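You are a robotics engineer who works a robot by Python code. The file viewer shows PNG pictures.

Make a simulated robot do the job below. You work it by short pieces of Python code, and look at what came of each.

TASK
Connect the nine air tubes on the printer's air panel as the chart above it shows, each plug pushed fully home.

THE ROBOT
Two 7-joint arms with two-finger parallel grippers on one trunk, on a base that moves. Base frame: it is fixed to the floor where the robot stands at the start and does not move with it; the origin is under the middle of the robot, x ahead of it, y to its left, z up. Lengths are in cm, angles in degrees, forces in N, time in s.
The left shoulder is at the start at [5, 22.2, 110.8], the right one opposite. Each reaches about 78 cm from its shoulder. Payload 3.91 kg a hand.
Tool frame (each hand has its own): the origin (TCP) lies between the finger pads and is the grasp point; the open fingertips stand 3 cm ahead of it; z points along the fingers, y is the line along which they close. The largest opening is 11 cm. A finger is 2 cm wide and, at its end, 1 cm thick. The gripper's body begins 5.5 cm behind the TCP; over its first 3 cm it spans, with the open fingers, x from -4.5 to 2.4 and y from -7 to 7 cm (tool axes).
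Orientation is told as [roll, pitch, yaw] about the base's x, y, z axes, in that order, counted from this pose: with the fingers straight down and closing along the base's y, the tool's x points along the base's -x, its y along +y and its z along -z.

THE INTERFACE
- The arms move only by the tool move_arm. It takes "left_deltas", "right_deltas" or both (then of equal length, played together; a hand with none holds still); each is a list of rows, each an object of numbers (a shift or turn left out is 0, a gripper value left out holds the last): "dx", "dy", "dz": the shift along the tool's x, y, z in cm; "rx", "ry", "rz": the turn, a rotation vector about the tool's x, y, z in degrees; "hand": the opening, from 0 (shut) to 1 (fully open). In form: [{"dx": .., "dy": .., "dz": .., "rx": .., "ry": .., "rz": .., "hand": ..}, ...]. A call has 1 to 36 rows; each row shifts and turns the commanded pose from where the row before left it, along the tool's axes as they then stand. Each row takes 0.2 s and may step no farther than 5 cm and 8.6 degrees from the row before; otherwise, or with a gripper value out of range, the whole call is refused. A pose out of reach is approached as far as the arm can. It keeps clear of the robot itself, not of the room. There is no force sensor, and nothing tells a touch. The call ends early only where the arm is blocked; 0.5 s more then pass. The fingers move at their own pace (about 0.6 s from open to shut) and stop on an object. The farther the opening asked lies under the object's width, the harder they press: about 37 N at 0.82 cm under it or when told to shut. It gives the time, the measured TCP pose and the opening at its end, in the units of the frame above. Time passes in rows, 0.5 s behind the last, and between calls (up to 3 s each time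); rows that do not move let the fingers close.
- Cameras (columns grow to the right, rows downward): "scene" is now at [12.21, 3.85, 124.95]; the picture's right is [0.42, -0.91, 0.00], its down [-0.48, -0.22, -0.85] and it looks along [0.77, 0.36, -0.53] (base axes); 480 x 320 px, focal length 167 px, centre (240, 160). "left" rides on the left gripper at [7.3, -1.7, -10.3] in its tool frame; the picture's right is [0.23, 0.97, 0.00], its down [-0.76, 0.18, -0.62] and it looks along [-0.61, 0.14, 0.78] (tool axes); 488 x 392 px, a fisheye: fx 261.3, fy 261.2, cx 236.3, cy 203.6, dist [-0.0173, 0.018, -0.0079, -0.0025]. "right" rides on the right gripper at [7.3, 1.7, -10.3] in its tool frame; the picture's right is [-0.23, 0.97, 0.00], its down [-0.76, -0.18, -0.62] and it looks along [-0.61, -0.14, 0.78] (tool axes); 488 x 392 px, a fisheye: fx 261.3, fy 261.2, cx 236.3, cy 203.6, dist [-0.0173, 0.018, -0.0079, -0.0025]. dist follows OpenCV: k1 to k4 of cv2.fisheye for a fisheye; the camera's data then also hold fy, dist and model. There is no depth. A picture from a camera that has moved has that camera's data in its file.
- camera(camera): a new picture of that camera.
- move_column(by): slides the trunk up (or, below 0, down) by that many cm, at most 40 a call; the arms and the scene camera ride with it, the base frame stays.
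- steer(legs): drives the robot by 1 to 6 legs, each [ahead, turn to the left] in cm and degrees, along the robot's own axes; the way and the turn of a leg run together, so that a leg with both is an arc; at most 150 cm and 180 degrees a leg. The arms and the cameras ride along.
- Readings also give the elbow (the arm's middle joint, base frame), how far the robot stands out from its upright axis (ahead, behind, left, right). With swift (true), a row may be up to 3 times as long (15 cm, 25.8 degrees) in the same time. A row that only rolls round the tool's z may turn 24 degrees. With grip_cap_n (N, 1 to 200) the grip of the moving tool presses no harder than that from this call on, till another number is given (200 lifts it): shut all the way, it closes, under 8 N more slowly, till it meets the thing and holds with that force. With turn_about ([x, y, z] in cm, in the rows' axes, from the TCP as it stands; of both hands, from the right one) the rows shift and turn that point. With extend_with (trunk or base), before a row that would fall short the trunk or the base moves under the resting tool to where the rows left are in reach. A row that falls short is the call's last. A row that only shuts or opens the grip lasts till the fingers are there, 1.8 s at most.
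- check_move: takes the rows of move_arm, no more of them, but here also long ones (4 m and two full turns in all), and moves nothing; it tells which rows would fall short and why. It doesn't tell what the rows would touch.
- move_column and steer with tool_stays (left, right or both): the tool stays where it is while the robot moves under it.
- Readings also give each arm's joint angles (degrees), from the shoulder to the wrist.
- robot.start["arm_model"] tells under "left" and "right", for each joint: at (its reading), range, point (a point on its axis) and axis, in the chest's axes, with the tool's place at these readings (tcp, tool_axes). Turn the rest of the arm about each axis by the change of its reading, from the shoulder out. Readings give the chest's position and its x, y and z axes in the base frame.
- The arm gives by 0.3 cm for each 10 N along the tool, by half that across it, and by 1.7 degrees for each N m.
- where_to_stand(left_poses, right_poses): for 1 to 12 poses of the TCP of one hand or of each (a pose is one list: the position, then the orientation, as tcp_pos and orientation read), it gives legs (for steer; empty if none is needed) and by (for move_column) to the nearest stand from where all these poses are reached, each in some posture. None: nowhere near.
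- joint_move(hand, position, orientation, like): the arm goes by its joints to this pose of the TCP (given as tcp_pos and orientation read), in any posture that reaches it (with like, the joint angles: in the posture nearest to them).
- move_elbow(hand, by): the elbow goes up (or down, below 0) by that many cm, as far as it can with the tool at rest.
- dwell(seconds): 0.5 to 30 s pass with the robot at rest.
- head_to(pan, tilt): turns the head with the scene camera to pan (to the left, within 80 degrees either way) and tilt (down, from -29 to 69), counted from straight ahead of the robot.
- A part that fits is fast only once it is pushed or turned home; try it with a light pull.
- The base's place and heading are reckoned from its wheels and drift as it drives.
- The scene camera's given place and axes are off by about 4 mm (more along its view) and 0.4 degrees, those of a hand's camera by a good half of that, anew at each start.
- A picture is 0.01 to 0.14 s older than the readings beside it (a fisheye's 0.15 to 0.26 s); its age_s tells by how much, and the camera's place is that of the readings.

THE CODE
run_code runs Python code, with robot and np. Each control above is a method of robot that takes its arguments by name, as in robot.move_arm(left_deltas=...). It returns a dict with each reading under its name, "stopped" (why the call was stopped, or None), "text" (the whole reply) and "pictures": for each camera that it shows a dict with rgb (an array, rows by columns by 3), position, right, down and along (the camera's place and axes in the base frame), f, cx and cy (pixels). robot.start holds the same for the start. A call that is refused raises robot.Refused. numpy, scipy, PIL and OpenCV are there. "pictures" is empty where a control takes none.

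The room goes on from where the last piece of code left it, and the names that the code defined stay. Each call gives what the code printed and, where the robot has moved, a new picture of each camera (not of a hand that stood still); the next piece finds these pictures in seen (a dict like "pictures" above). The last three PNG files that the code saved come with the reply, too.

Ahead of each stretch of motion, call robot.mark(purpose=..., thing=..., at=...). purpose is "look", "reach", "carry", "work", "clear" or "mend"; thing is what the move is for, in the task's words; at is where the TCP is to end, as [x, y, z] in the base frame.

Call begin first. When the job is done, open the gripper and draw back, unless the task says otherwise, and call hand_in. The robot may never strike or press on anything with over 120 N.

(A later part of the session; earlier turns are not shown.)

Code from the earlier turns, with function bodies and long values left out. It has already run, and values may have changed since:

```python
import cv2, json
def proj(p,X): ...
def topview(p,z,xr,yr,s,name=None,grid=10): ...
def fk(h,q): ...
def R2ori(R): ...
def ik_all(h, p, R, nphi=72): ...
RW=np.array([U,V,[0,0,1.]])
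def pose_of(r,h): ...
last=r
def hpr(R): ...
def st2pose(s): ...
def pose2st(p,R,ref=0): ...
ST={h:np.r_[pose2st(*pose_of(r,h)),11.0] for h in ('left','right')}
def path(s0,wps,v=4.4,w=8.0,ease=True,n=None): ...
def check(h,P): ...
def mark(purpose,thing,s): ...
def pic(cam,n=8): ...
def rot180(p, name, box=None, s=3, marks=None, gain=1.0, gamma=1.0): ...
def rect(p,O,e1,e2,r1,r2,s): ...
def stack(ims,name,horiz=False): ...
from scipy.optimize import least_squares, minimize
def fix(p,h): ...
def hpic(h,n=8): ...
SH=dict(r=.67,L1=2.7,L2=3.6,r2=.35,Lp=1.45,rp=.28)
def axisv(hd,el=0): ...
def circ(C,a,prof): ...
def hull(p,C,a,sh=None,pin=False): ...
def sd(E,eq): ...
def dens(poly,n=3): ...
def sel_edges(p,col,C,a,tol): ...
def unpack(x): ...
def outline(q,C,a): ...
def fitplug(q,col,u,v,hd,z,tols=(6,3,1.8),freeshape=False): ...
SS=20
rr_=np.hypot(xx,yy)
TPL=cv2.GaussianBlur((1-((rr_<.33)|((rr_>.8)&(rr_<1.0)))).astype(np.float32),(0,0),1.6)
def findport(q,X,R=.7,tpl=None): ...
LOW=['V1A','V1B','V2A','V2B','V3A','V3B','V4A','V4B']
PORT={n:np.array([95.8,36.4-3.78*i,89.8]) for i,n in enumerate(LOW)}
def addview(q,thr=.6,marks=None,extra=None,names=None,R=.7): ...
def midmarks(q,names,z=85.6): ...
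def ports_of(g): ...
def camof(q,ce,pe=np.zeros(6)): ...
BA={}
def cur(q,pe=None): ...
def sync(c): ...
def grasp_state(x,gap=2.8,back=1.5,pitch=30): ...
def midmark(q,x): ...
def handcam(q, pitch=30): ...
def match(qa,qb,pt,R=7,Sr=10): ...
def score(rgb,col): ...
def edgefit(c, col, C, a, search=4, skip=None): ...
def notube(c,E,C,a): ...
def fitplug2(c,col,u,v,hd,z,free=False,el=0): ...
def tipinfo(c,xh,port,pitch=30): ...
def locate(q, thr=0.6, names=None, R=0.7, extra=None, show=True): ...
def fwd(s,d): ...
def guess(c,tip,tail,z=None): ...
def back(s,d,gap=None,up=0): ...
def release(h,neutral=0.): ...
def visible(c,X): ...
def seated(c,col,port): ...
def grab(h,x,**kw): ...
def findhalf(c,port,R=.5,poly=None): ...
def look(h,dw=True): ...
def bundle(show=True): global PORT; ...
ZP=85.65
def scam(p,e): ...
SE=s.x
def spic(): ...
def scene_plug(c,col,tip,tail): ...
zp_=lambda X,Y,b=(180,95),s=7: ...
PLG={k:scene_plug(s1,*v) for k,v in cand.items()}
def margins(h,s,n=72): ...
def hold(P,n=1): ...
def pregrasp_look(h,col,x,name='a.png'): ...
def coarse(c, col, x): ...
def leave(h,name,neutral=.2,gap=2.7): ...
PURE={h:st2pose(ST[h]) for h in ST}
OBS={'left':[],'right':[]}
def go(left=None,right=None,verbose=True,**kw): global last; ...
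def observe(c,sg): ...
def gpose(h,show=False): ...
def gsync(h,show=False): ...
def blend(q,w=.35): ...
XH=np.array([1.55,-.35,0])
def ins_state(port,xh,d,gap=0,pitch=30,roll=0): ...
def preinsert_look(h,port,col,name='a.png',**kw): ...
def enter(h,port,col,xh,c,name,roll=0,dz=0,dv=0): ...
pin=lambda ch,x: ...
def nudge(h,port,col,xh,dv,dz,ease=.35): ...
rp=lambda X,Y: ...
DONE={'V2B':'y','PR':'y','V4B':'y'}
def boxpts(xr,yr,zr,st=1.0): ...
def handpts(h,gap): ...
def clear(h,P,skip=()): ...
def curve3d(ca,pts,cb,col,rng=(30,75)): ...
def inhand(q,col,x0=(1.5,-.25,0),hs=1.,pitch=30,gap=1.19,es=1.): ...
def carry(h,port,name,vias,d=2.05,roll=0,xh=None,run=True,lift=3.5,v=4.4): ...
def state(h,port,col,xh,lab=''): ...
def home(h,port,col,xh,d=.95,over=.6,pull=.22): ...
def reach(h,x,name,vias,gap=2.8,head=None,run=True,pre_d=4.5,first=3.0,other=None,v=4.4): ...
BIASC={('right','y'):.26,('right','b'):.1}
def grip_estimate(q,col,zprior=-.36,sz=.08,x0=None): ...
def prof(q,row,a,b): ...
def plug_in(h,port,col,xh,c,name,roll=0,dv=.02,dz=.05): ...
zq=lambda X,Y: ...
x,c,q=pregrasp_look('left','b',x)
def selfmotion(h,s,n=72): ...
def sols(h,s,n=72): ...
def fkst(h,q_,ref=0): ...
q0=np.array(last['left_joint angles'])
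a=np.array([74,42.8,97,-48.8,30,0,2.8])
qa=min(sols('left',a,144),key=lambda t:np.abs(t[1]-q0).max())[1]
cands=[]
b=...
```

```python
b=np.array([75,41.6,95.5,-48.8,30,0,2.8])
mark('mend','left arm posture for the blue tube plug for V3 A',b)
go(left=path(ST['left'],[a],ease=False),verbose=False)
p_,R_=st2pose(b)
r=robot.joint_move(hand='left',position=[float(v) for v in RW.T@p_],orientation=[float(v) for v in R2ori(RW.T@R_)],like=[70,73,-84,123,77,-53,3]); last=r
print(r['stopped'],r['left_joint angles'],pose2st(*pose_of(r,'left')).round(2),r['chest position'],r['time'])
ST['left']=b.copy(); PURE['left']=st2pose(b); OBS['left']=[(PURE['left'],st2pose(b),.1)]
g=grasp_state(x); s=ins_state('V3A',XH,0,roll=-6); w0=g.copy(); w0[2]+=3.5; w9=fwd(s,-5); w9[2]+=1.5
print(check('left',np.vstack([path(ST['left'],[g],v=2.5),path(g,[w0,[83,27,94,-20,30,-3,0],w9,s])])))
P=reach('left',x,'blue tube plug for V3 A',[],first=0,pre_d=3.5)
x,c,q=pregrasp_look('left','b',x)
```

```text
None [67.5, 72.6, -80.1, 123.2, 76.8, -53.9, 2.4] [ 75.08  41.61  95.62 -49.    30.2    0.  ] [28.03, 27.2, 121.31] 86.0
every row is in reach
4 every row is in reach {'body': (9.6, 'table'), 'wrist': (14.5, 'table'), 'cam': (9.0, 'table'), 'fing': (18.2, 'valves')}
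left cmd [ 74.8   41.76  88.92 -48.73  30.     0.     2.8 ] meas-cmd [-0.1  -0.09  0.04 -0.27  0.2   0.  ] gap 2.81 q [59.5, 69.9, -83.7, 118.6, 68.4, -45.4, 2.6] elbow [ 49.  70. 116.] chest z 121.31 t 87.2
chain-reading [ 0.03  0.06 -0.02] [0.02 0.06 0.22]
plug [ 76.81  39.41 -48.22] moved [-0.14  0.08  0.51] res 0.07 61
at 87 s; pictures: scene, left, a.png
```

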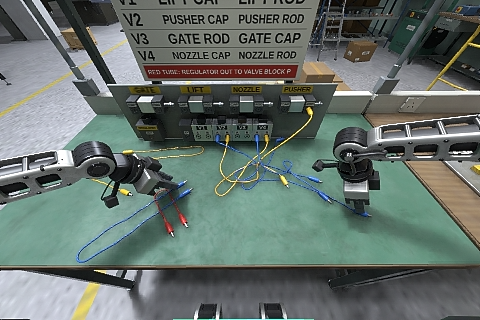

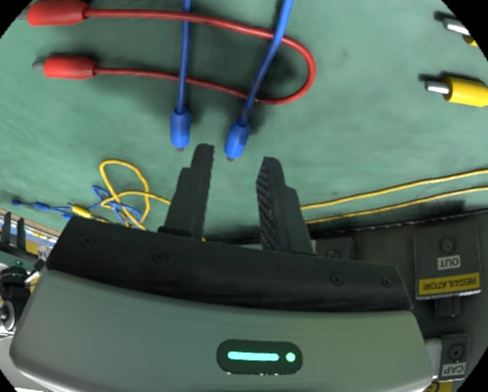

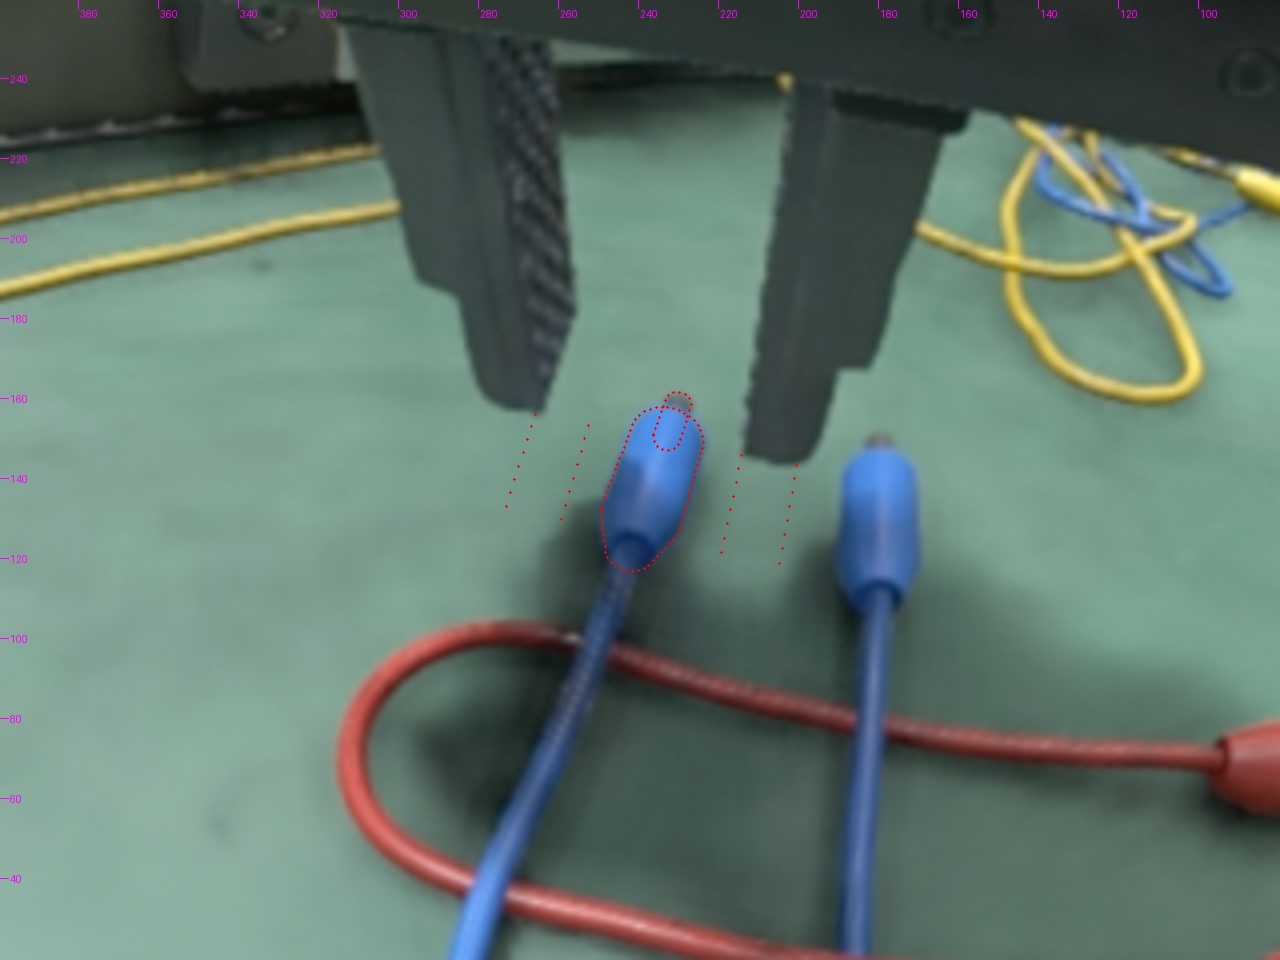

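```python
HM=np.array([(0,400),(38,400),(55,330),(76,268),(78,259),(172,249),(181,247),(189,186),(201,177),(206,152),(222,149),(230,172),(232.5,182),(232.5,243),(248,241),(246.5,186),(245,145),(265,142),(270,166),(278,166),(293,230),(313,227),(401,210),(434,260),(452,288),(472,400)],float)
def handmask(c):
    Pm=HM.copy()
    if c['h']=='left': Pm[:,0]=473-Pm[:,0]; Pm[:,1]+=2
    m=np.full(c['rgb'].shape[:2],255,np.uint8); cv2.fillPoly(m,[np.round(Pm*16).astype(np.int32)],0,shift=4)
    for n in DONE:
        try: poly,_=hull(c,PORT[n],axisv(BA['g'][3]),dict(SH,r=.70)); cv2.fillPoly(m,[np.round(poly*16).astype(np.int32)],0,shift=4)
        except Exception: pass
    f=c['rgb'].astype(int); colr=((f[...,0]-f[...,2]>35)|((f[...,2]-f[...,1]>26)&(f[...,2]-f[...,0]>45))|(f[...,0]-f[...,1]>35)).astype(np.uint8)
    colr=cv2.morphologyEx(colr,cv2.MORPH_OPEN,np.ones((2,2),np.uint8)); m[cv2.dilate(colr,np.ones((3,3),np.uint8))>0]=0
    yy_,xx_=np.mgrid[:m.shape[0],:m.shape[1]]; m[np.hypot(xx_-c['cx'],yy_-c['cy'])>265]=0
    return m
WD=(rr_<1.2).astype(np.float32)
def findring(c,X,m,R=.5):
    if (np.asarray(X)-c['position'])@c['along']<3: return None
    u,v=proj(c,X)
    if not(4<u<484 and 4<v<388): return None
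    H=1.2+R; ar=(X+[0,H,H],[0,-1,0],[0,0,-1],(0,2*H),(0,2*H),SS)
    I=rect(c,*ar).mean(2).astype(np.float32); I-=I.mean(); M=(rect(dict(c,rgb=m),*ar)>200).astype(np.float32)
    cc=lambda a,b:cv2.matchTemplate(a,b,cv2.TM_CCORR)
    n=np.maximum(cc(M,WD),1); sI=cc(M*I,WD); sT=cc(M,WD*TPL)
    N=(cc(M*I,WD*TPL)-sI*sT/n)/np.sqrt(np.maximum((cc(M*I*I,WD)-sI**2/n)*(cc(M,WD*TPL**2)-sT**2/n),1e-3)); N[n<260]=-1
    i,j=np.unravel_index(N.argmax(),N.shape)
    if not(0<i<N.shape[0]-1 and 0<j<N.shape[1]-1) or min(N[i-1,j],N[i+1,j],N[i,j-1],N[i,j+1])<-.5: return None
    di=.5*(N[i-1,j]-N[i+1,j])/(N[i-1,j]-2*N[i,j]+N[i+1,j]); dj=.5*(N[i,j-1]-N[i,j+1])/(N[i,j-1]-2*N[i,j]+N[i,j+1])
    Y=X+[0,R-(j+dj)/SS,R-(i+di)/SS]; return Y,proj(c,Y),float(N[i,j]),float(n[i,j]/WD.sum())
def locate(q,show=True,extra=None):
    e=np.zeros(6)
    for it in range(2):
        c0=cur(q,e); m=handmask(c0); ob={}; info={}
        for n,X in PORT.items():
            o=findring(c0,X,m,.55 if it==0 else .25)
            if o and o[2]>(.62 if n in LOW else .45) and o[3]>(.5 if it==0 else .16):
                ob[n]=(o[1],(.15 if o[2]>.85 else .35)*(1 if o[3]>.85 else 1.8 if o[3]>.45 else 2.6)); info[n]=(round(o[2],2),round(o[3],2))
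        if extra: ob.update(extra)
        if not ob: continue
        X=np.array([PORT[n] for n in ob]); uv=np.array([o[0] for o in ob.values()]); sg=np.array([o[1] for o in ob.values()])[:,None]
        s=least_squares(lambda e:np.r_[e/[.13,.13,.13,.1,.1,.1],((proj(cur(q,e),X)-uv)/sg).ravel()],e,loss='cauchy' if it else 'soft_l1',f_scale=2); e=s.x
    c=cur(q,e)
    if show: print('pose corr',e.round(2),{n:(*info.get(n,()),(proj(c,PORT[n])-ob[n][0]).round(1).tolist()) for n in ob})
    return c,ob
def preinsert_look(h,port,col,name='a.png',**kw):
    q=hpic(h); xh,ch,xf=grip_estimate(q,col,**kw); c,ob=locate(q)
    print(tipinfo(c,xh,port)); observe(c,.07); bx=(205,130,275,215) if h=='right' else (198,130,268,215)
    stack([rot180(q,None,(20,20,480,280),2.2,gamma=.65,marks=proj(c,np.array(list(PORT.values())))),rot180(q,None,bx,6.5,gamma=.6,marks=np.vstack([outline(ch,[xf[0],0,xf[1]],axisv(0,xf[2])),proj(c,circ(PORT[port],axisv(0),[(0,1)]))]))],name,True)
    return xh,c,q,ob
sync(c); grab('left',x)
P=carry('left','V3A','blue tube plug to V3 A',[[83,28,94.5,-22,30,-3]],roll=-5)
xh,c,q,ob=preinsert_look('left','V3A','b')
```

```text
left cmd [ 75.81  40.52  85.89 -48.22  30.     0.     0.  ] meas-cmd [-0.2  -0.07  0.23  0.32  0.2   0.  ] gap 1.23 q [56.6, 65.2, -84.6, 114.2, 63.4, -43.3, 5.8] elbow [ 50.  69. 113.] chest z 121.32 t 88.5
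11 every row is in reach {'body': (3.6, 'cyl'), 'wrist': (6.9, 'cyl'), 'cam': (8.2, 'table'), 'fing': (1.4, 'V2B')}
left cmd [92.09 21.2  90.22 -0.23 30.   -5.    0.  ] meas-cmd [ 0.11 -0.01  0.21  0.2  -0.18  0.05] gap 1.23 q [67.4, 11.8, -79.5, 73.4, 42.7, -70.7, 65.8] elbow [ 66.  47. 110.] chest z 121.26 t 91.0
free fit [ 1.31 -0.25  0.39] res 0.25 24 -> used [ 1.49 -0.34  0.  ]
pose corr [-0.1  -0.11  0.05 -0.   -0.01  0.07] {'V1A': (0.97, 1.0, [0.0, 0.0]), 'V1B': (0.97, 1.0, [-0.0, -0.0]), 'V2A': (0.95, 0.32, [-0.1, 0.2]), 'V3A': (0.93, 0.18, [-0.2, -0.3]), 'V3B': (0.96, 1.0, [-0.0, 0.0]), 'V4A': (0.95, 0.31, [-0.1, 0.2]), 'V4B': (0.95, 0.28, [0.2, -0.0]), 'P': (0.63, 1.0, [0.2, 0.1]), 'GR': (0.7, 0.37, [0.7, -0.5])}
{'shoulder': array([-2.07, -0.02,  0.24]), 'tip': array([-0.77, -0.02,  0.24]), 'head': 0.1, 'el': -0.1}
at 91 s; pictures: scene, left, a.png
```

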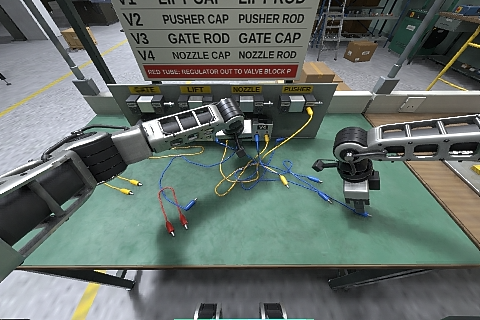

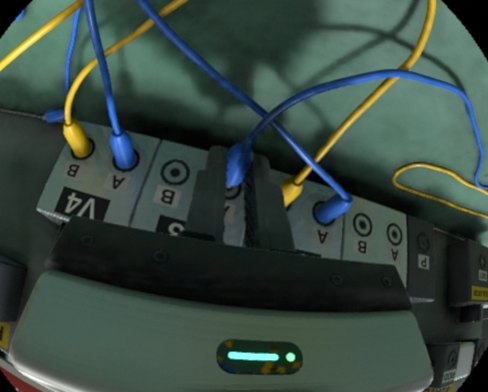

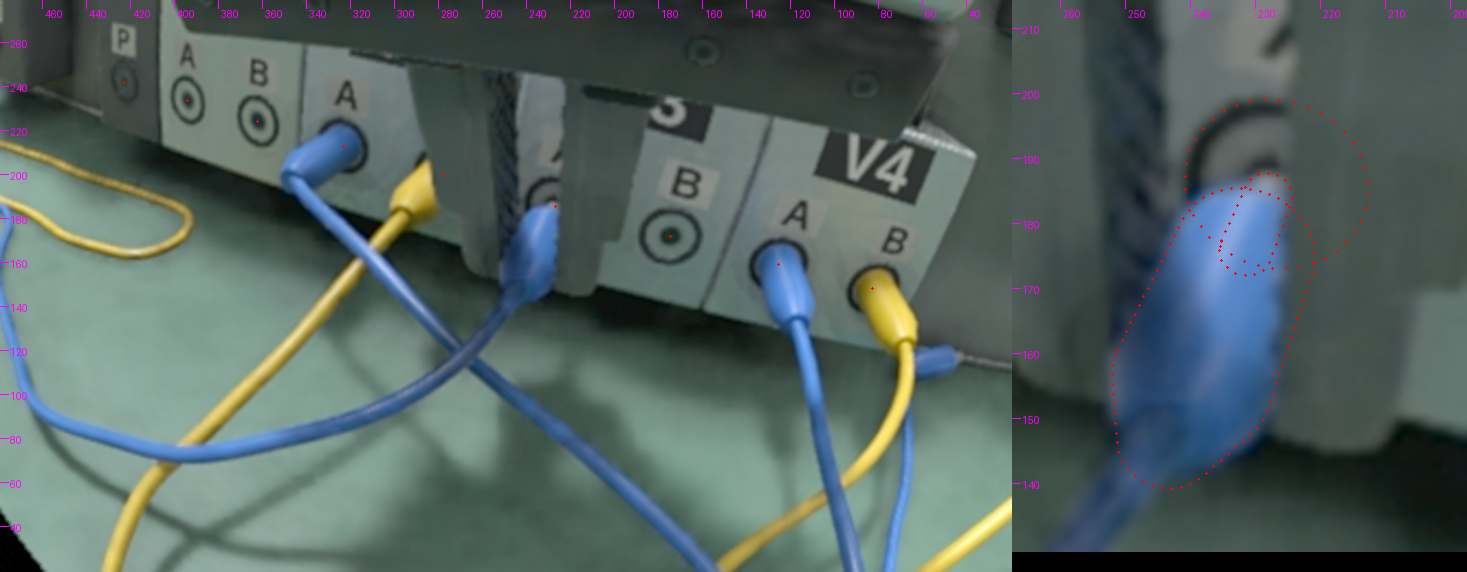

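```python
def plug_in(h,port,col,xh,c,name,roll=0,dv=None,dz=.05):
    if dv is None: dv=.03 if h=='right' else -.02
    sync(c); mark('work',name,ins_state(port,xh,0,roll=roll))
    d0=-tipinfo(c,xh,port)['shoulder'][0]; off=np.array([0,dv,dz,0,0,0,0]); D=.7
    ds=[d for d in (2.3,) if d<d0-.15]+[min(1.7,d0),1.35,1.0,D,D]
    go(**{h:[ins_state(port,xh,d,roll=roll)+off for d in ds]},verbose=False)
    q,c,t=state(h,port,col,xh,'entered'); x2=inhand(q,col,xh,hs=.001)[0]
    ok=t['shoulder'][0]>-1.1 and abs(x2[0]-xh[0])<.25 and abs(x2[2]-xh[2])<3
    if ok:
        q,c,t=home(h,port,col,xh,d=D); ok=abs(t['shoulder'][0])<.2
        if ok: DONE[port]=col
    print('OK' if ok else 'NOT DONE'); bx=(205,130,275,215) if h=='right' else (198,130,268,215)
    stack([rot180(q,None,(20,20,480,280),2.2,gamma=.65),rot180(q,None,bx,6.5,gamma=.6,marks=proj(c,circ(PORT[port],axisv(0),[(0,.67),(0,1)])))],'a.png',True); return ok,q,c
def table_view(name='b.png'):
    s1=scam(pic('scene',8),SE); topview(s1,85.3,(52,104),(-25,85),14,name,5); return s1
ok,q,c=plug_in('left','V3A','b',xh,c,'blue tube plug into V3 A',roll=-5)
print({pt:seated(c,DONE[pt],pt) for pt in ('V2A','V4A','V4B')})
s1=table_view()
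```

```text
entered {'shoulder': array([-1.57,  0.02, -0.09]), 'tip': array([-0.27,  0.02, -0.11]), 'head': 0.1, 'el': -0.9} in hand [ 1.5  -0.34  0.35] ports ['V1A', 'V1B', 'V2A', 'V3A', 'V3B', 'V4A', 'V4B', 'P'] meas-cmd [-0.81  0.16 -0.21  0.07 -0.99  0.19]
NOT DONE
{'V2A': (0.1, 1.0, 42), 'V4A': (0.07, 0.43, 62), 'V4B': (0.06, 0.97, 57)}
at 92 s; pictures: scene, left, a.png, b.png
```

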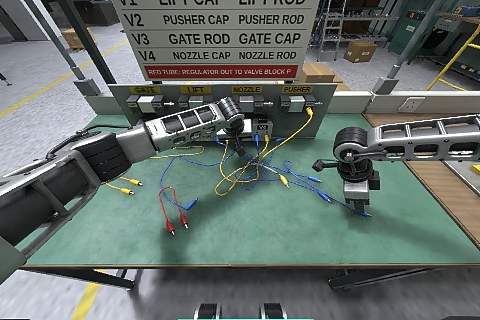

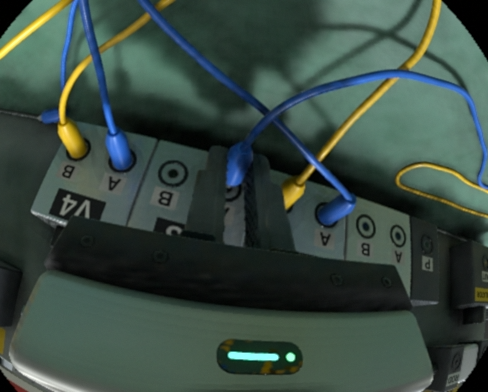

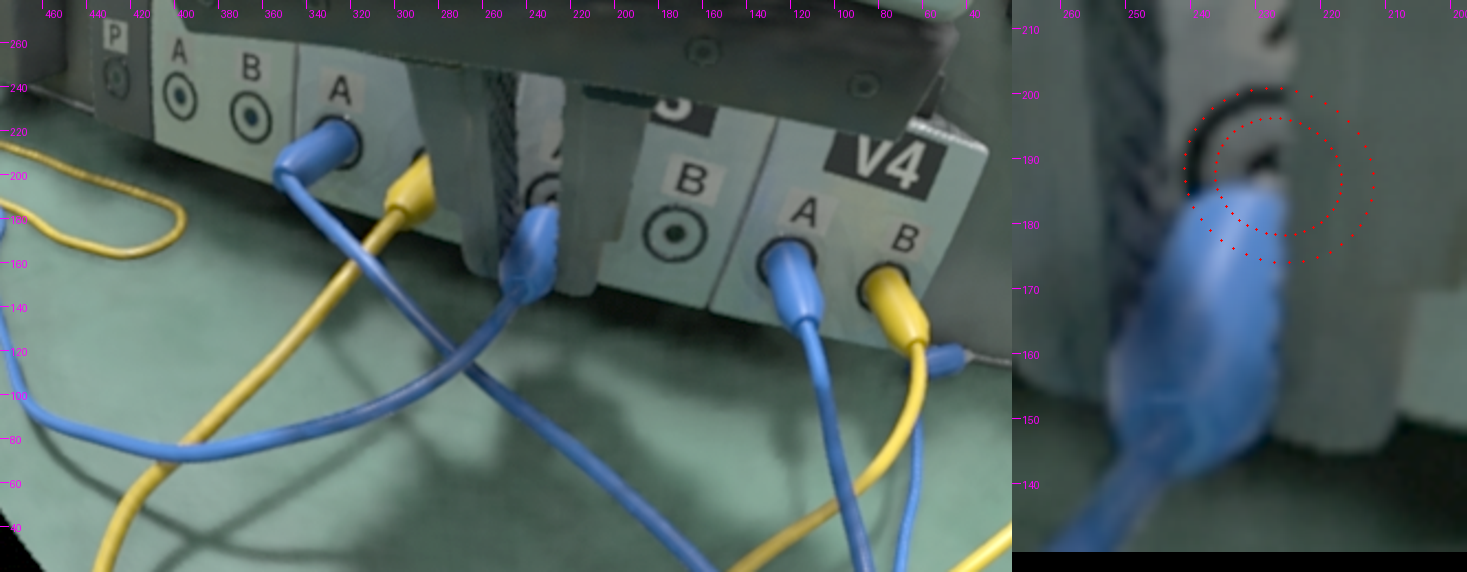

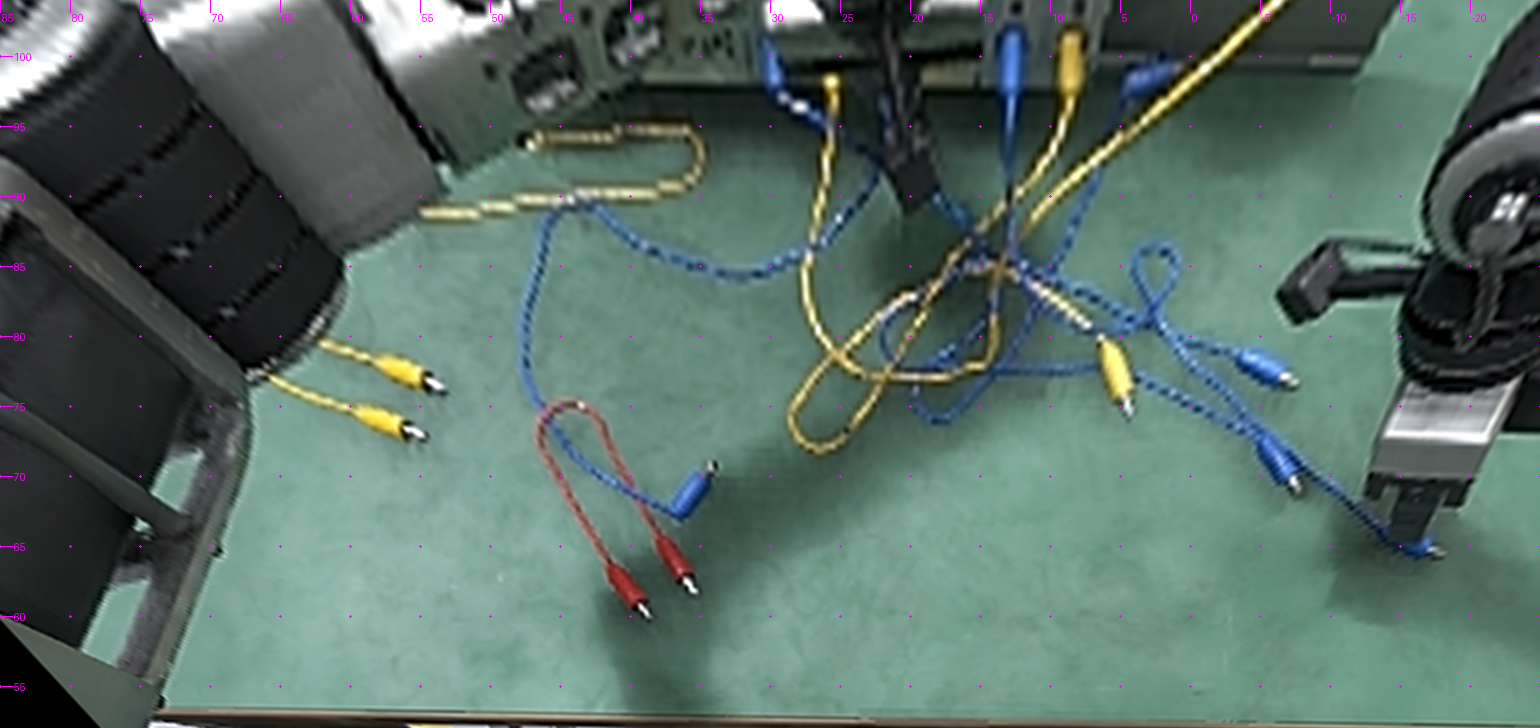

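```python
xh=np.array([1.76,-.47,0.]); BIASC[('left','b')]=.42; print(tipinfo(c,xh,'V3A'))
mark('mend','blue tube plug at V3 A',ins_state('V3A',xh,1.7,roll=-5))
s=ST['left'].copy(); s2=fwd(s,-1.25); s2[2]+=.18
go(left=[fwd(s,-.6),fwd(s,-1.1),s2,s2],verbose=False)
q,c,t=state('left','V3A','b',xh)
ok,q,c=plug_in('left','V3A','b',xh,c,'blue tube plug into V3 A',roll=-5)
```

```text
{'shoulder': array([-1.3 ,  0.  , -0.22]), 'tip': array([-0.  ,  0.01, -0.24]), 'head': 0.1, 'el': -0.9}
 {'shoulder': array([-1.63, -0.13, -0.17]), 'tip': array([-0.33, -0.13, -0.17]), 'head': -0.0, 'el': -0.1} in hand [ 1.68 -0.47  0.3 ] ports ['V1A', 'V1B', 'V2A', 'V3A', 'V3B', 'V4A', 'V4B', 'P'] meas-cmd [ 0.05  0.04 -0.29 -0.06 -0.07 -0.03]
entered {'shoulder': array([-1.13, -0.02,  0.08]), 'tip': array([ 0.17, -0.02,  0.08]), 'head': -0.1, 'el': 0.0} in hand [ 1.61 -0.47  0.  ] ports ['V1A', 'V1B', 'V2A', 'V3B', 'V4A', 'V4B', 'P'] meas-cmd [-0.17  0.02 -0.08 -0.14  0.23 -0.1 ]
NOT DONE
at 94 s; pictures: scene, left, a.png
```

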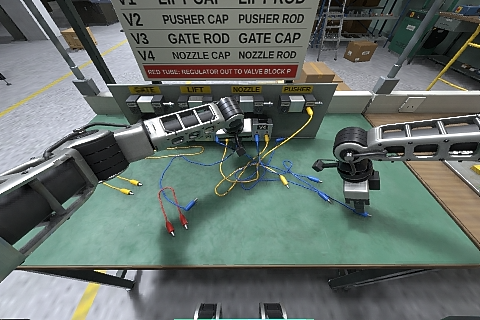

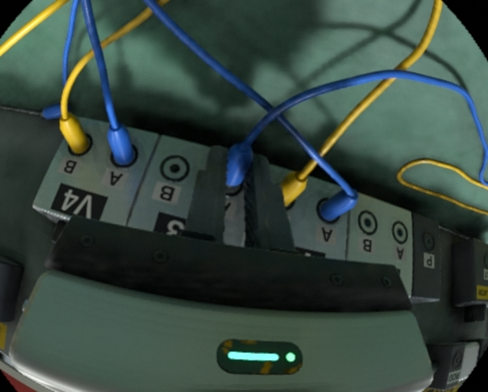

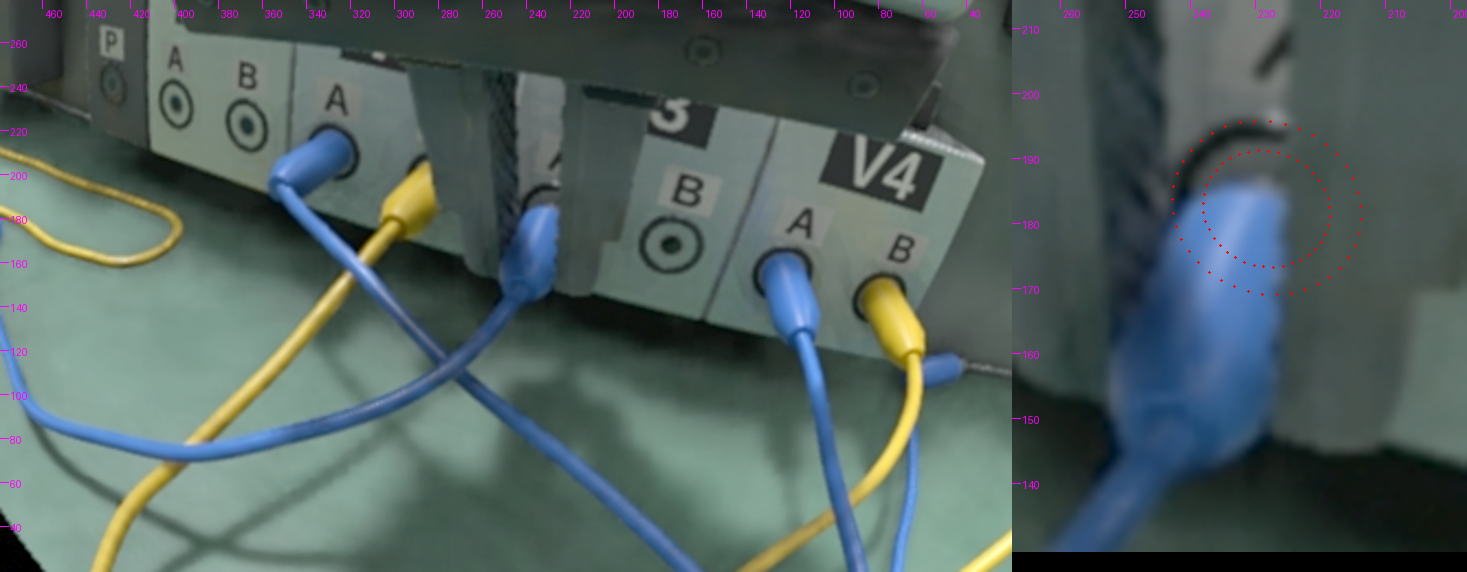

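```python
s=fwd(ST['left'],.3); go(left=[s,s],verbose=False)
q,c,t=state('left','V3A','b',xh)
if t['shoulder'][0]>-.95:
    q,c,t=home('left','V3A','b',xh,d=.4)
rot180(q,'a.png',(198,130,268,215),8,gamma=.6,marks=proj(c,circ(PORT['V3A'],axisv(0),[(0,.67),(0,1)])))
```

```text
{'shoulder': array([-0.8 , -0.04,  0.06]), 'tip': array([ 0.5 , -0.05,  0.06]), 'head': -0.2, 'el': 0.1} in hand [ 1.66 -0.47  0.5 ] ports ['V1A', 'V1B', 'V2A', 'V3B', 'V4A', 'V4B', 'P'] meas-cmd [-0.14  0.18  0.02 -0.14  0.23 -0.1 ]
after pull {'shoulder': array([ 0.04, -0.05,  0.05]), 'tip': array([ 1.34, -0.05,  0.07]), 'head': -0.1, 'el': 0.7} in hand [ 1.66 -0.47  0.  ] ports ['V1A', 'V1B', 'V2A', 'V3B', 'V4A', 'V4B', 'P'] meas-cmd [ 0.32  0.09 -0.25 -0.18  0.74 -0.25]
at 96 s; pictures: scene, left, a.png
```

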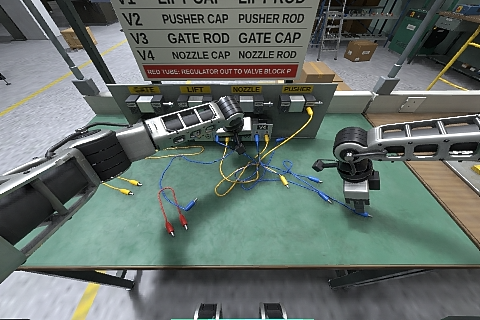

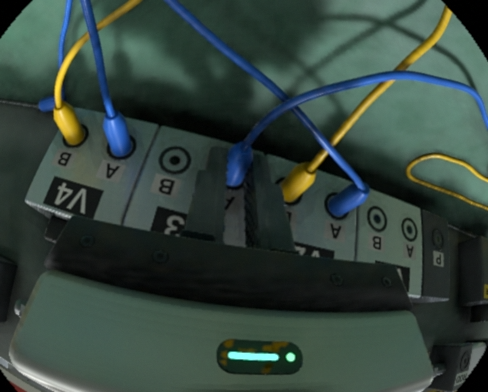

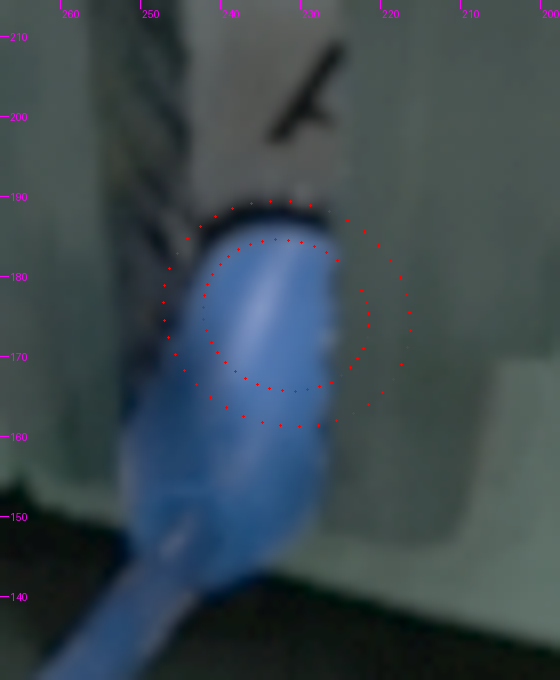

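```python
DONE['V3A']='b'; BIASC[('left','b')]=.4; XH=np.array([1.68,-.43,0])
leave('left','blue tube plug in V3 A',neutral=.26,gap=2.5)
x=PLG['Z1']
P=reach('left',x,'yellow tube plug for V3 B',[[86,26,98,-12],[78,46,98,-75]])
x,c,q=pregrasp_look('left','y',x)
robot.dwell(seconds=.5); q2=hpic('left'); print('settle',fitplug2(dict(c,rgb=q2['rgb']),'y',*x[:3],ZP)[0][:3].round(2))
```

```text
18 every row is in reach {'body': (5.4, 'cyl'), 'wrist': (10.3, 'cyl'), 'cam': (9.8, 'table'), 'fing': (4.4, 'valves')}
left cmd [  77.96   57.93   89.79 -112.21   30.      0.      2.8 ] meas-cmd [-0.12  0.04 -0.25 -0.04  0.3  -0.09] gap 2.8 q [62.5, 58.9, -72.1, 62.6, 108.7, -89.5, -112.4] elbow [ 53.  67. 114.] chest z 121.63 t 100.9
chain-reading [0.15 0.02 0.08] [ 0.15 -0.1   0.01]
plug [  76.46   54.07 -110.98] moved [-0.08 -0.39  1.23] res 0.04 56
settle [  76.42   53.88 -111.  ]
at 101 s; pictures: scene, left, a.png
```

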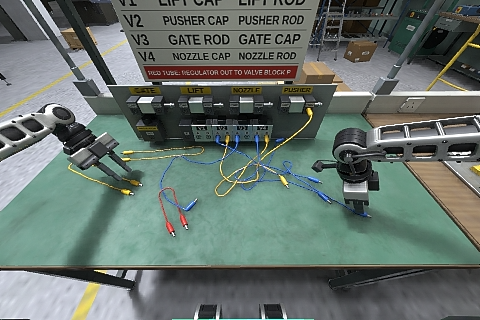

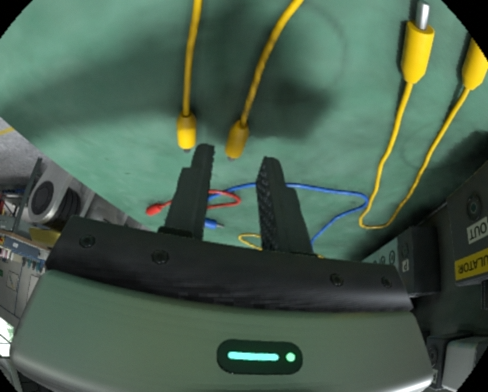

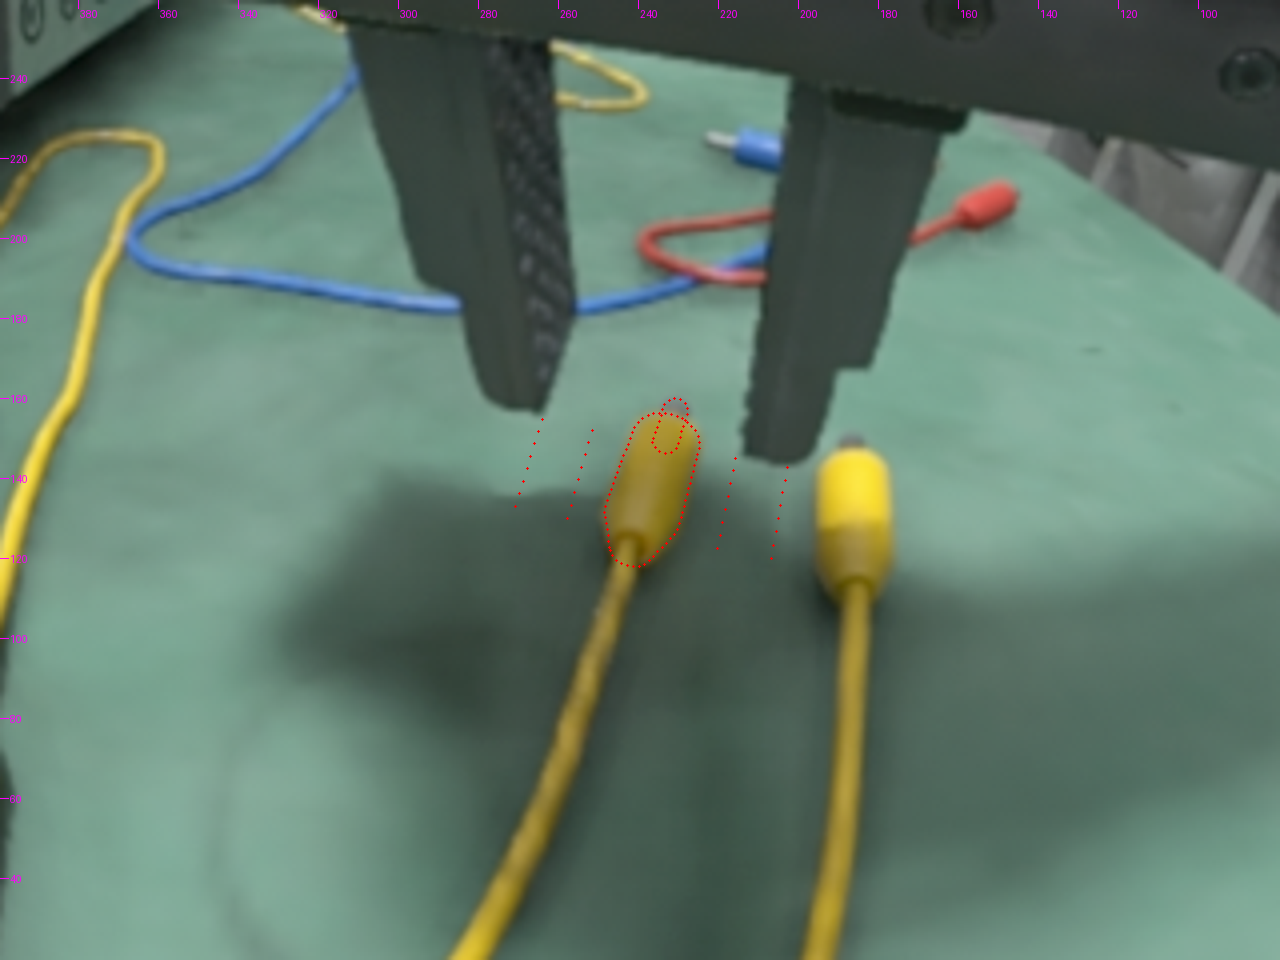

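```python
for i in range(2):
    r=robot.dwell(seconds=.5); q2=hpic('left'); print('settle',fitplug2(dict(c,rgb=q2['rgb']),'y',*x[:3],ZP)[0][:3].round(2),q2['position'].round(2),r['chest position'])
print(q['position'].round(2))
```

```text
settle [  76.47   53.95 -110.66] [81.1  70.62 96.95] [27.89, 27.25, 121.63]
settle [  76.48   53.93 -110.51] [81.1  70.63 96.95] [27.89, 27.25, 121.63]
[81.07 70.49 96.89]
at 102 s; pictures: scene
```

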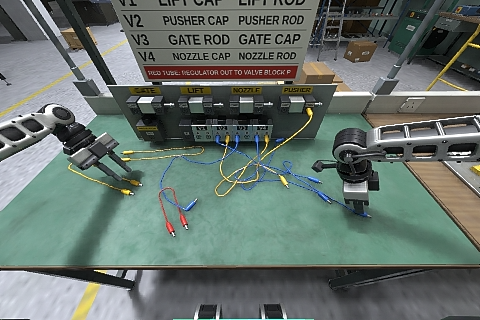

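```python
def rest():
    global last
    last=robot.dwell(seconds=.5)
_pg=pregrasp_look; _pi=preinsert_look
def pregrasp_look(*a,**k): rest(); return _pg(*a,**k)
def preinsert_look(*a,**k): rest(); return _pi(*a,**k)
def grip_estimate(q,col,zprior=-.42,sz=.07,x0=None):
    xf,c,e,E=inhand(q,col,XH if x0 is None else x0); sl=(c['position'][2]-xf[1])/(xf[0]-c['position'][0])
    key=(q['h'],col); zb=xf[1]-sl*BIASC.get(key,.45 if q['h']=='left' else .2); sb=.06 if key in BIASC else .1
    w=sz**2/(sz**2+sb**2); z=w*zb+(1-w)*zprior
    xh=np.array([xf[0]+(xf[1]-z)/sl,z,np.clip(np.sign(xf[2])*max(0,abs(xf[2])-.8),-1,1)]); print('free fit',xf.round(2),'res',round(e,2),len(E),'-> used',xh.round(2)); return xh,c,xf
OBS['left'].pop(); x,c,q=_pg('left','y',x)
sync(c); grab('left',x)
P=carry('left','V3B','yellow tube plug to V3 B',[[77,44,98,-75],[83,24,97,-15,30,-5]],roll=-8)
xh,c,q,ob=preinsert_look('left','V3B','y')
```

```text
chain-reading [ 0.07 -0.1   0.05] [ 0.12 -0.07 -0.13]
plug [  76.51   53.95 -110.39] moved [ 0.05 -0.12  0.59] res 0.11 57
left cmd [  77.03   55.36   85.89 -110.39   30.      0.      0.  ] meas-cmd [-0.03  0.2  -0.02  0.14 -0.1   0.09] gap 1.24 q [58.7, 59.2, -73.0, 68.1, 108.7, -82.7, -108.0] elbow [ 53.  67. 113.] chest z 120.7 t 104.0
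19 every row is in reach {'body': (3.7, 'cyl'), 'wrist': (7.0, 'cyl'), 'cam': (8.3, 'table'), 'fing': (1.4, 'V3A')}
left cmd [91.94 17.43 90.3  -0.23 30.   -8.    0.  ] meas-cmd [-0.03  0.23 -0.32  0.21 -0.09  0.1 ] gap 1.24 q [66.5, 7.0, -78.1, 70.1, 41.4, -69.7, 67.3] elbow [ 66.  45. 109.] chest z 120.68 t 108.1
free fit [ 1.03 -0.22  0.06] res 0.22 42 -> used [ 1.42 -0.44  0.  ]
pose corr [-0.1  -0.08  0.   -0.03 -0.03  0.09] {'V1A': (0.97, 1.0, [0.0, -0.1]), 'V1B': (0.96, 0.95, [0.0, -0.0]), 'V2A': (0.9, 0.31, [-0.3, 0.3]), 'V2B': (0.87, 0.31, [-0.2, 0.3]), 'V3B': (0.95, 0.25, [-0.2, -0.1]), 'V4A': (0.9, 0.29, [0.2, 0.1]), 'V4B': (0.95, 0.26, [0.3, 0.4]), 'P': (0.55, 1.0, [0.3, 0.0]), 'PC': (0.57, 0.89, [-0.3, -0.2])}
{'shoulder': array([-2.41,  0.1 , -0.21]), 'tip': array([-1.11,  0.1 , -0.21]), 'head': 0.1, 'el': -0.1}
at 109 s; pictures: scene, left, a.png
```

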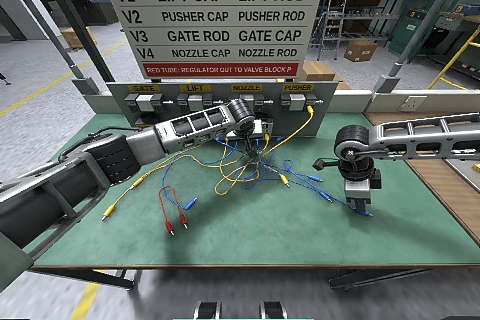

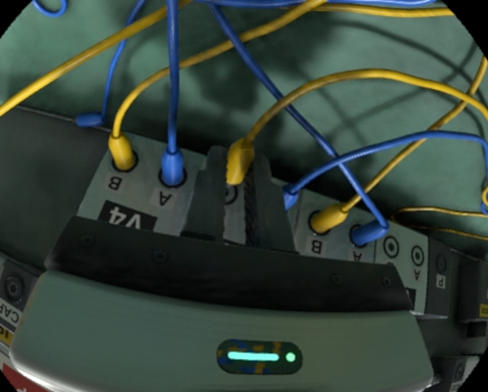

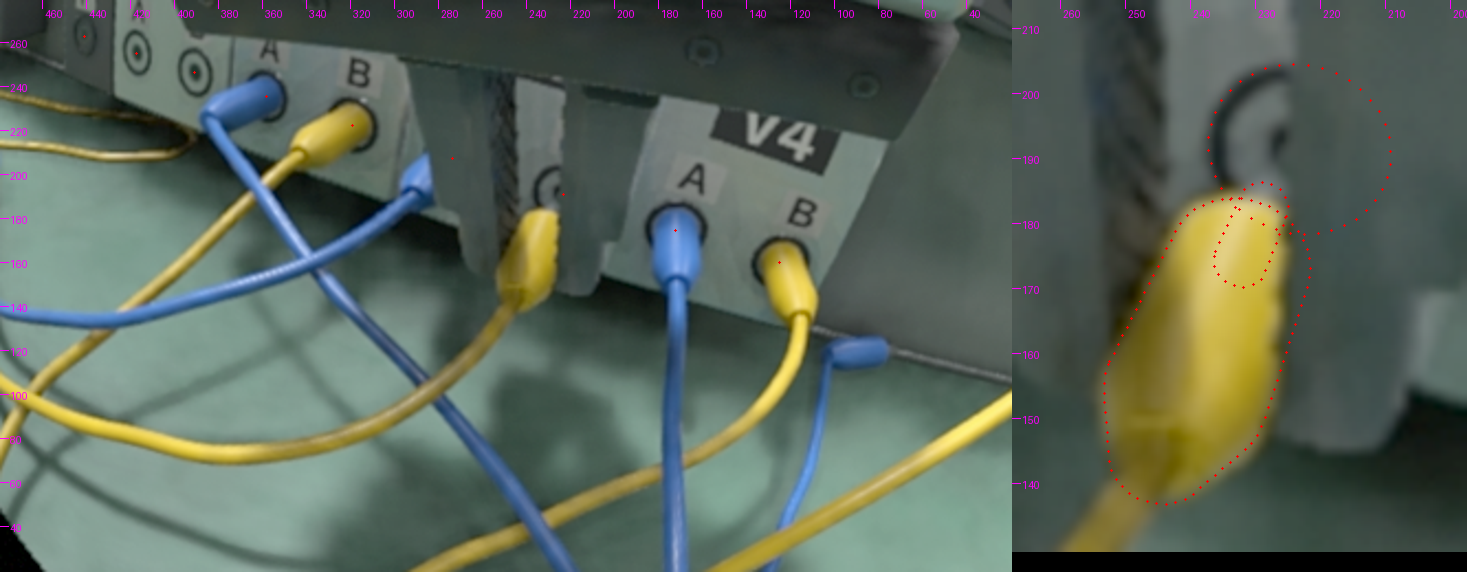

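```python
_plug=plug_in
def plug_in(h,port,col,xh,c,name,roll=0,dv=None,dz=.05):
    if dv is None: dv=.03 if h=='right' else -.04
    t=tipinfo(c,xh,port)
    if np.hypot(t['tip'][1]-dv,t['tip'][2]-dz)>.12 or t['shoulder'][0]<-2.15:
        sync(c); mark('work',name,ins_state(port,xh,0,roll=roll)); s=ins_state(port,xh,1.75,roll=roll)+np.array([0,dv,dz,0,0,0,0])
        go(**{h:[s,s]},verbose=False); rest(); q,c,t=state(h,port,col,xh,'aligned')
    return _plug(h,port,col,xh,c,name,roll=roll,dv=dv,dz=dz)
ok,q,c=plug_in('left','V3B','y',xh,c,'yellow tube plug into V3 B',roll=-8)
s1=table_view()
```

```text
aligned {'shoulder': array([-1.81, -0.14,  0.1 ]), 'tip': array([-0.51, -0.13,  0.09]), 'head': 0.1, 'el': -0.1} in hand [ 1.09 -0.44 -2.99] ports ['V1A', 'V1B', 'V2A', 'V2B', 'V3B', 'V4A', 'V4B', 'P', 'PC'] meas-cmd [ 0.01  0.06 -0.07  0.11 -0.09  0.1 ]
entered {'shoulder': array([-0.88, -0.04,  0.05]), 'tip': array([ 0.42, -0.04,  0.05]), 'head': 0.1, 'el': -0.0} in hand [ 1.3  -0.44 -1.58] ports ['V1A', 'V1B', 'V2A', 'V2B', 'V4A', 'V4B', 'P'] meas-cmd [ 0.1   0.13  0.    0.21 -0.06 -0.25]
after pull {'shoulder': array([ 0.04, -0.05,  0.03]), 'tip': array([ 1.34, -0.05,  0.04]), 'head': 0.2, 'el': 0.1} in hand [ 1.32 -0.44 -1.3 ] ports ['V1A', 'V1B', 'V2A', 'V2B', 'V4A', 'V4B', 'P', 'LC'] meas-cmd [ 0.29  0.12 -0.1   0.09  0.03 -0.07]
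OK
at 113 s; pictures: scene, left, a.png, b.png
```

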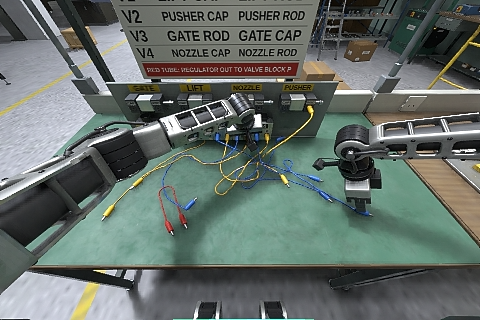

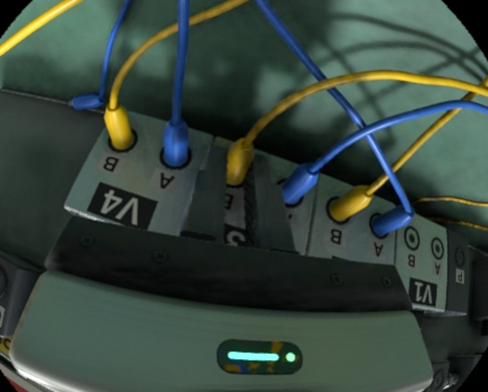

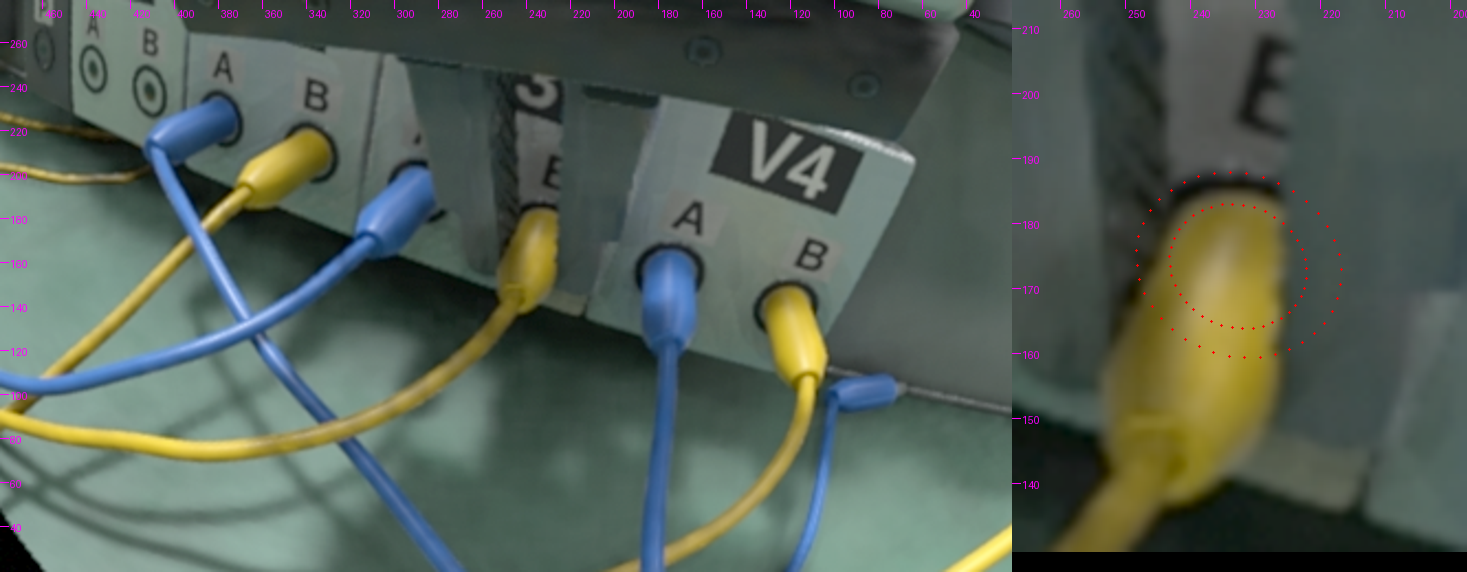

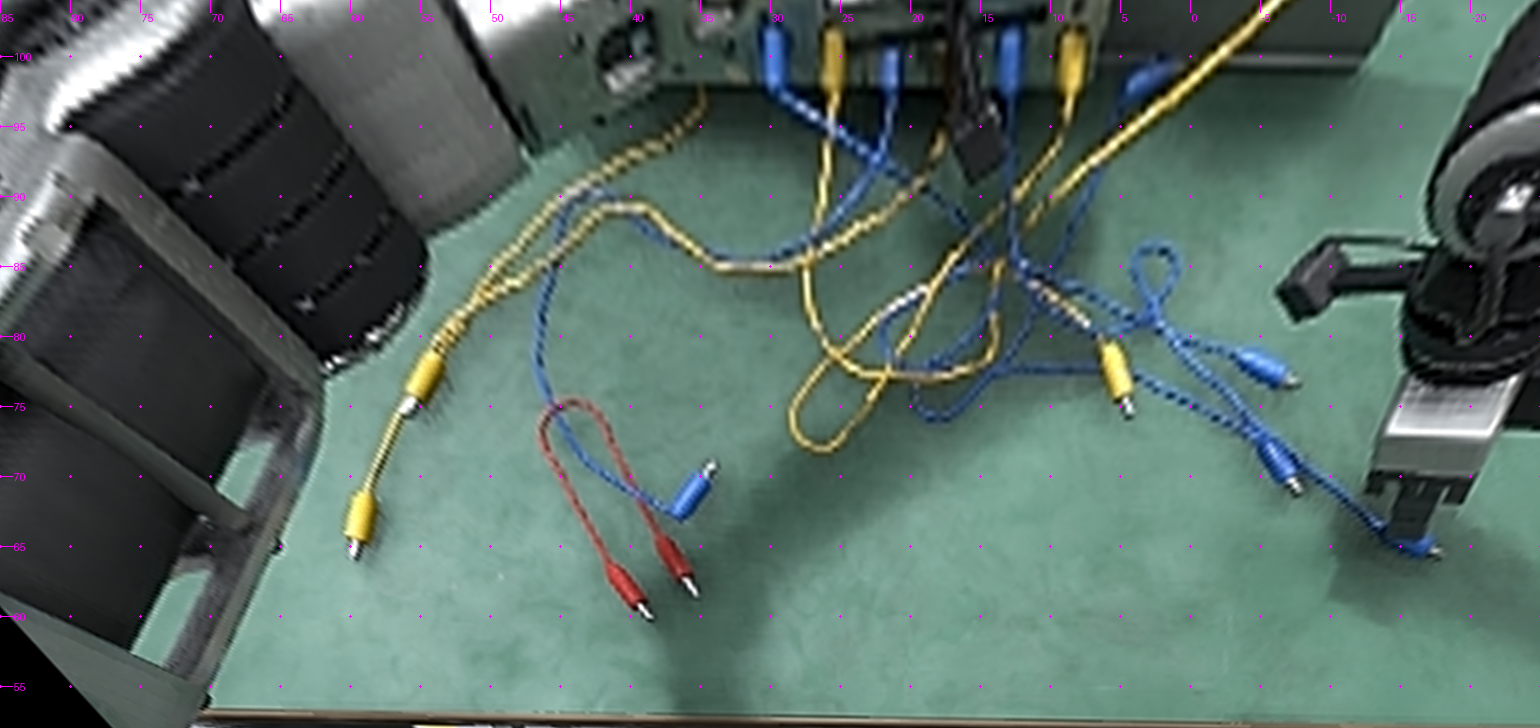

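```python
BIASC[('left','y')]=.38
leave('left','yellow tube plug in V3 B',neutral=.26,gap=2.5)
gsync('left'); wait=np.array([72,68,98,-105,30,0,2.8]); mark('clear','yellow tube plug in V3 B',wait)
P=path(ST['left'],[back(ST['left'],3),[86,23,98,-10,30,-3,2.8],[76,50,100,-70,30,0,2.8],wait]); print(check('left',P),clear('left',P[1:]))
go(left=P)
x,c,q=pregrasp_look('right','b',PLG['R2'],'c.png'); xr,cr=x,c
Lq=hpic('left'); rot180(Lq,'a.png',(0,0,488,270),3,gamma=.8); s1=table_view()
```

```text
every row is in reach {'body': (4.8, 'cyl'), 'wrist': (9.5, 'cyl'), 'cam': (15.2, 'table'), 'fing': (3.8, 'valves')}
left cmd [  72.    68.    98.  -105.    30.     0.     2.8] meas-cmd [-0.12  0.02 -0.    0.05  0.2   0.26] gap 2.79 q [61.7, 76.0, -61.7, 67.1, 111.3, -100.4, -113.0] elbow [ 47.  71. 118.] chest z 121.12 t 117.3
chain-reading [ 0.11 -0.19  0.16] [-0.08 -0.07 -0.17]
plug [  64.85  -16.65 -114.21] moved [ 0.03 -0.19  0.47] res 0.11 59
at 118 s; pictures: scene, left, c.png, a.png, b.png
```

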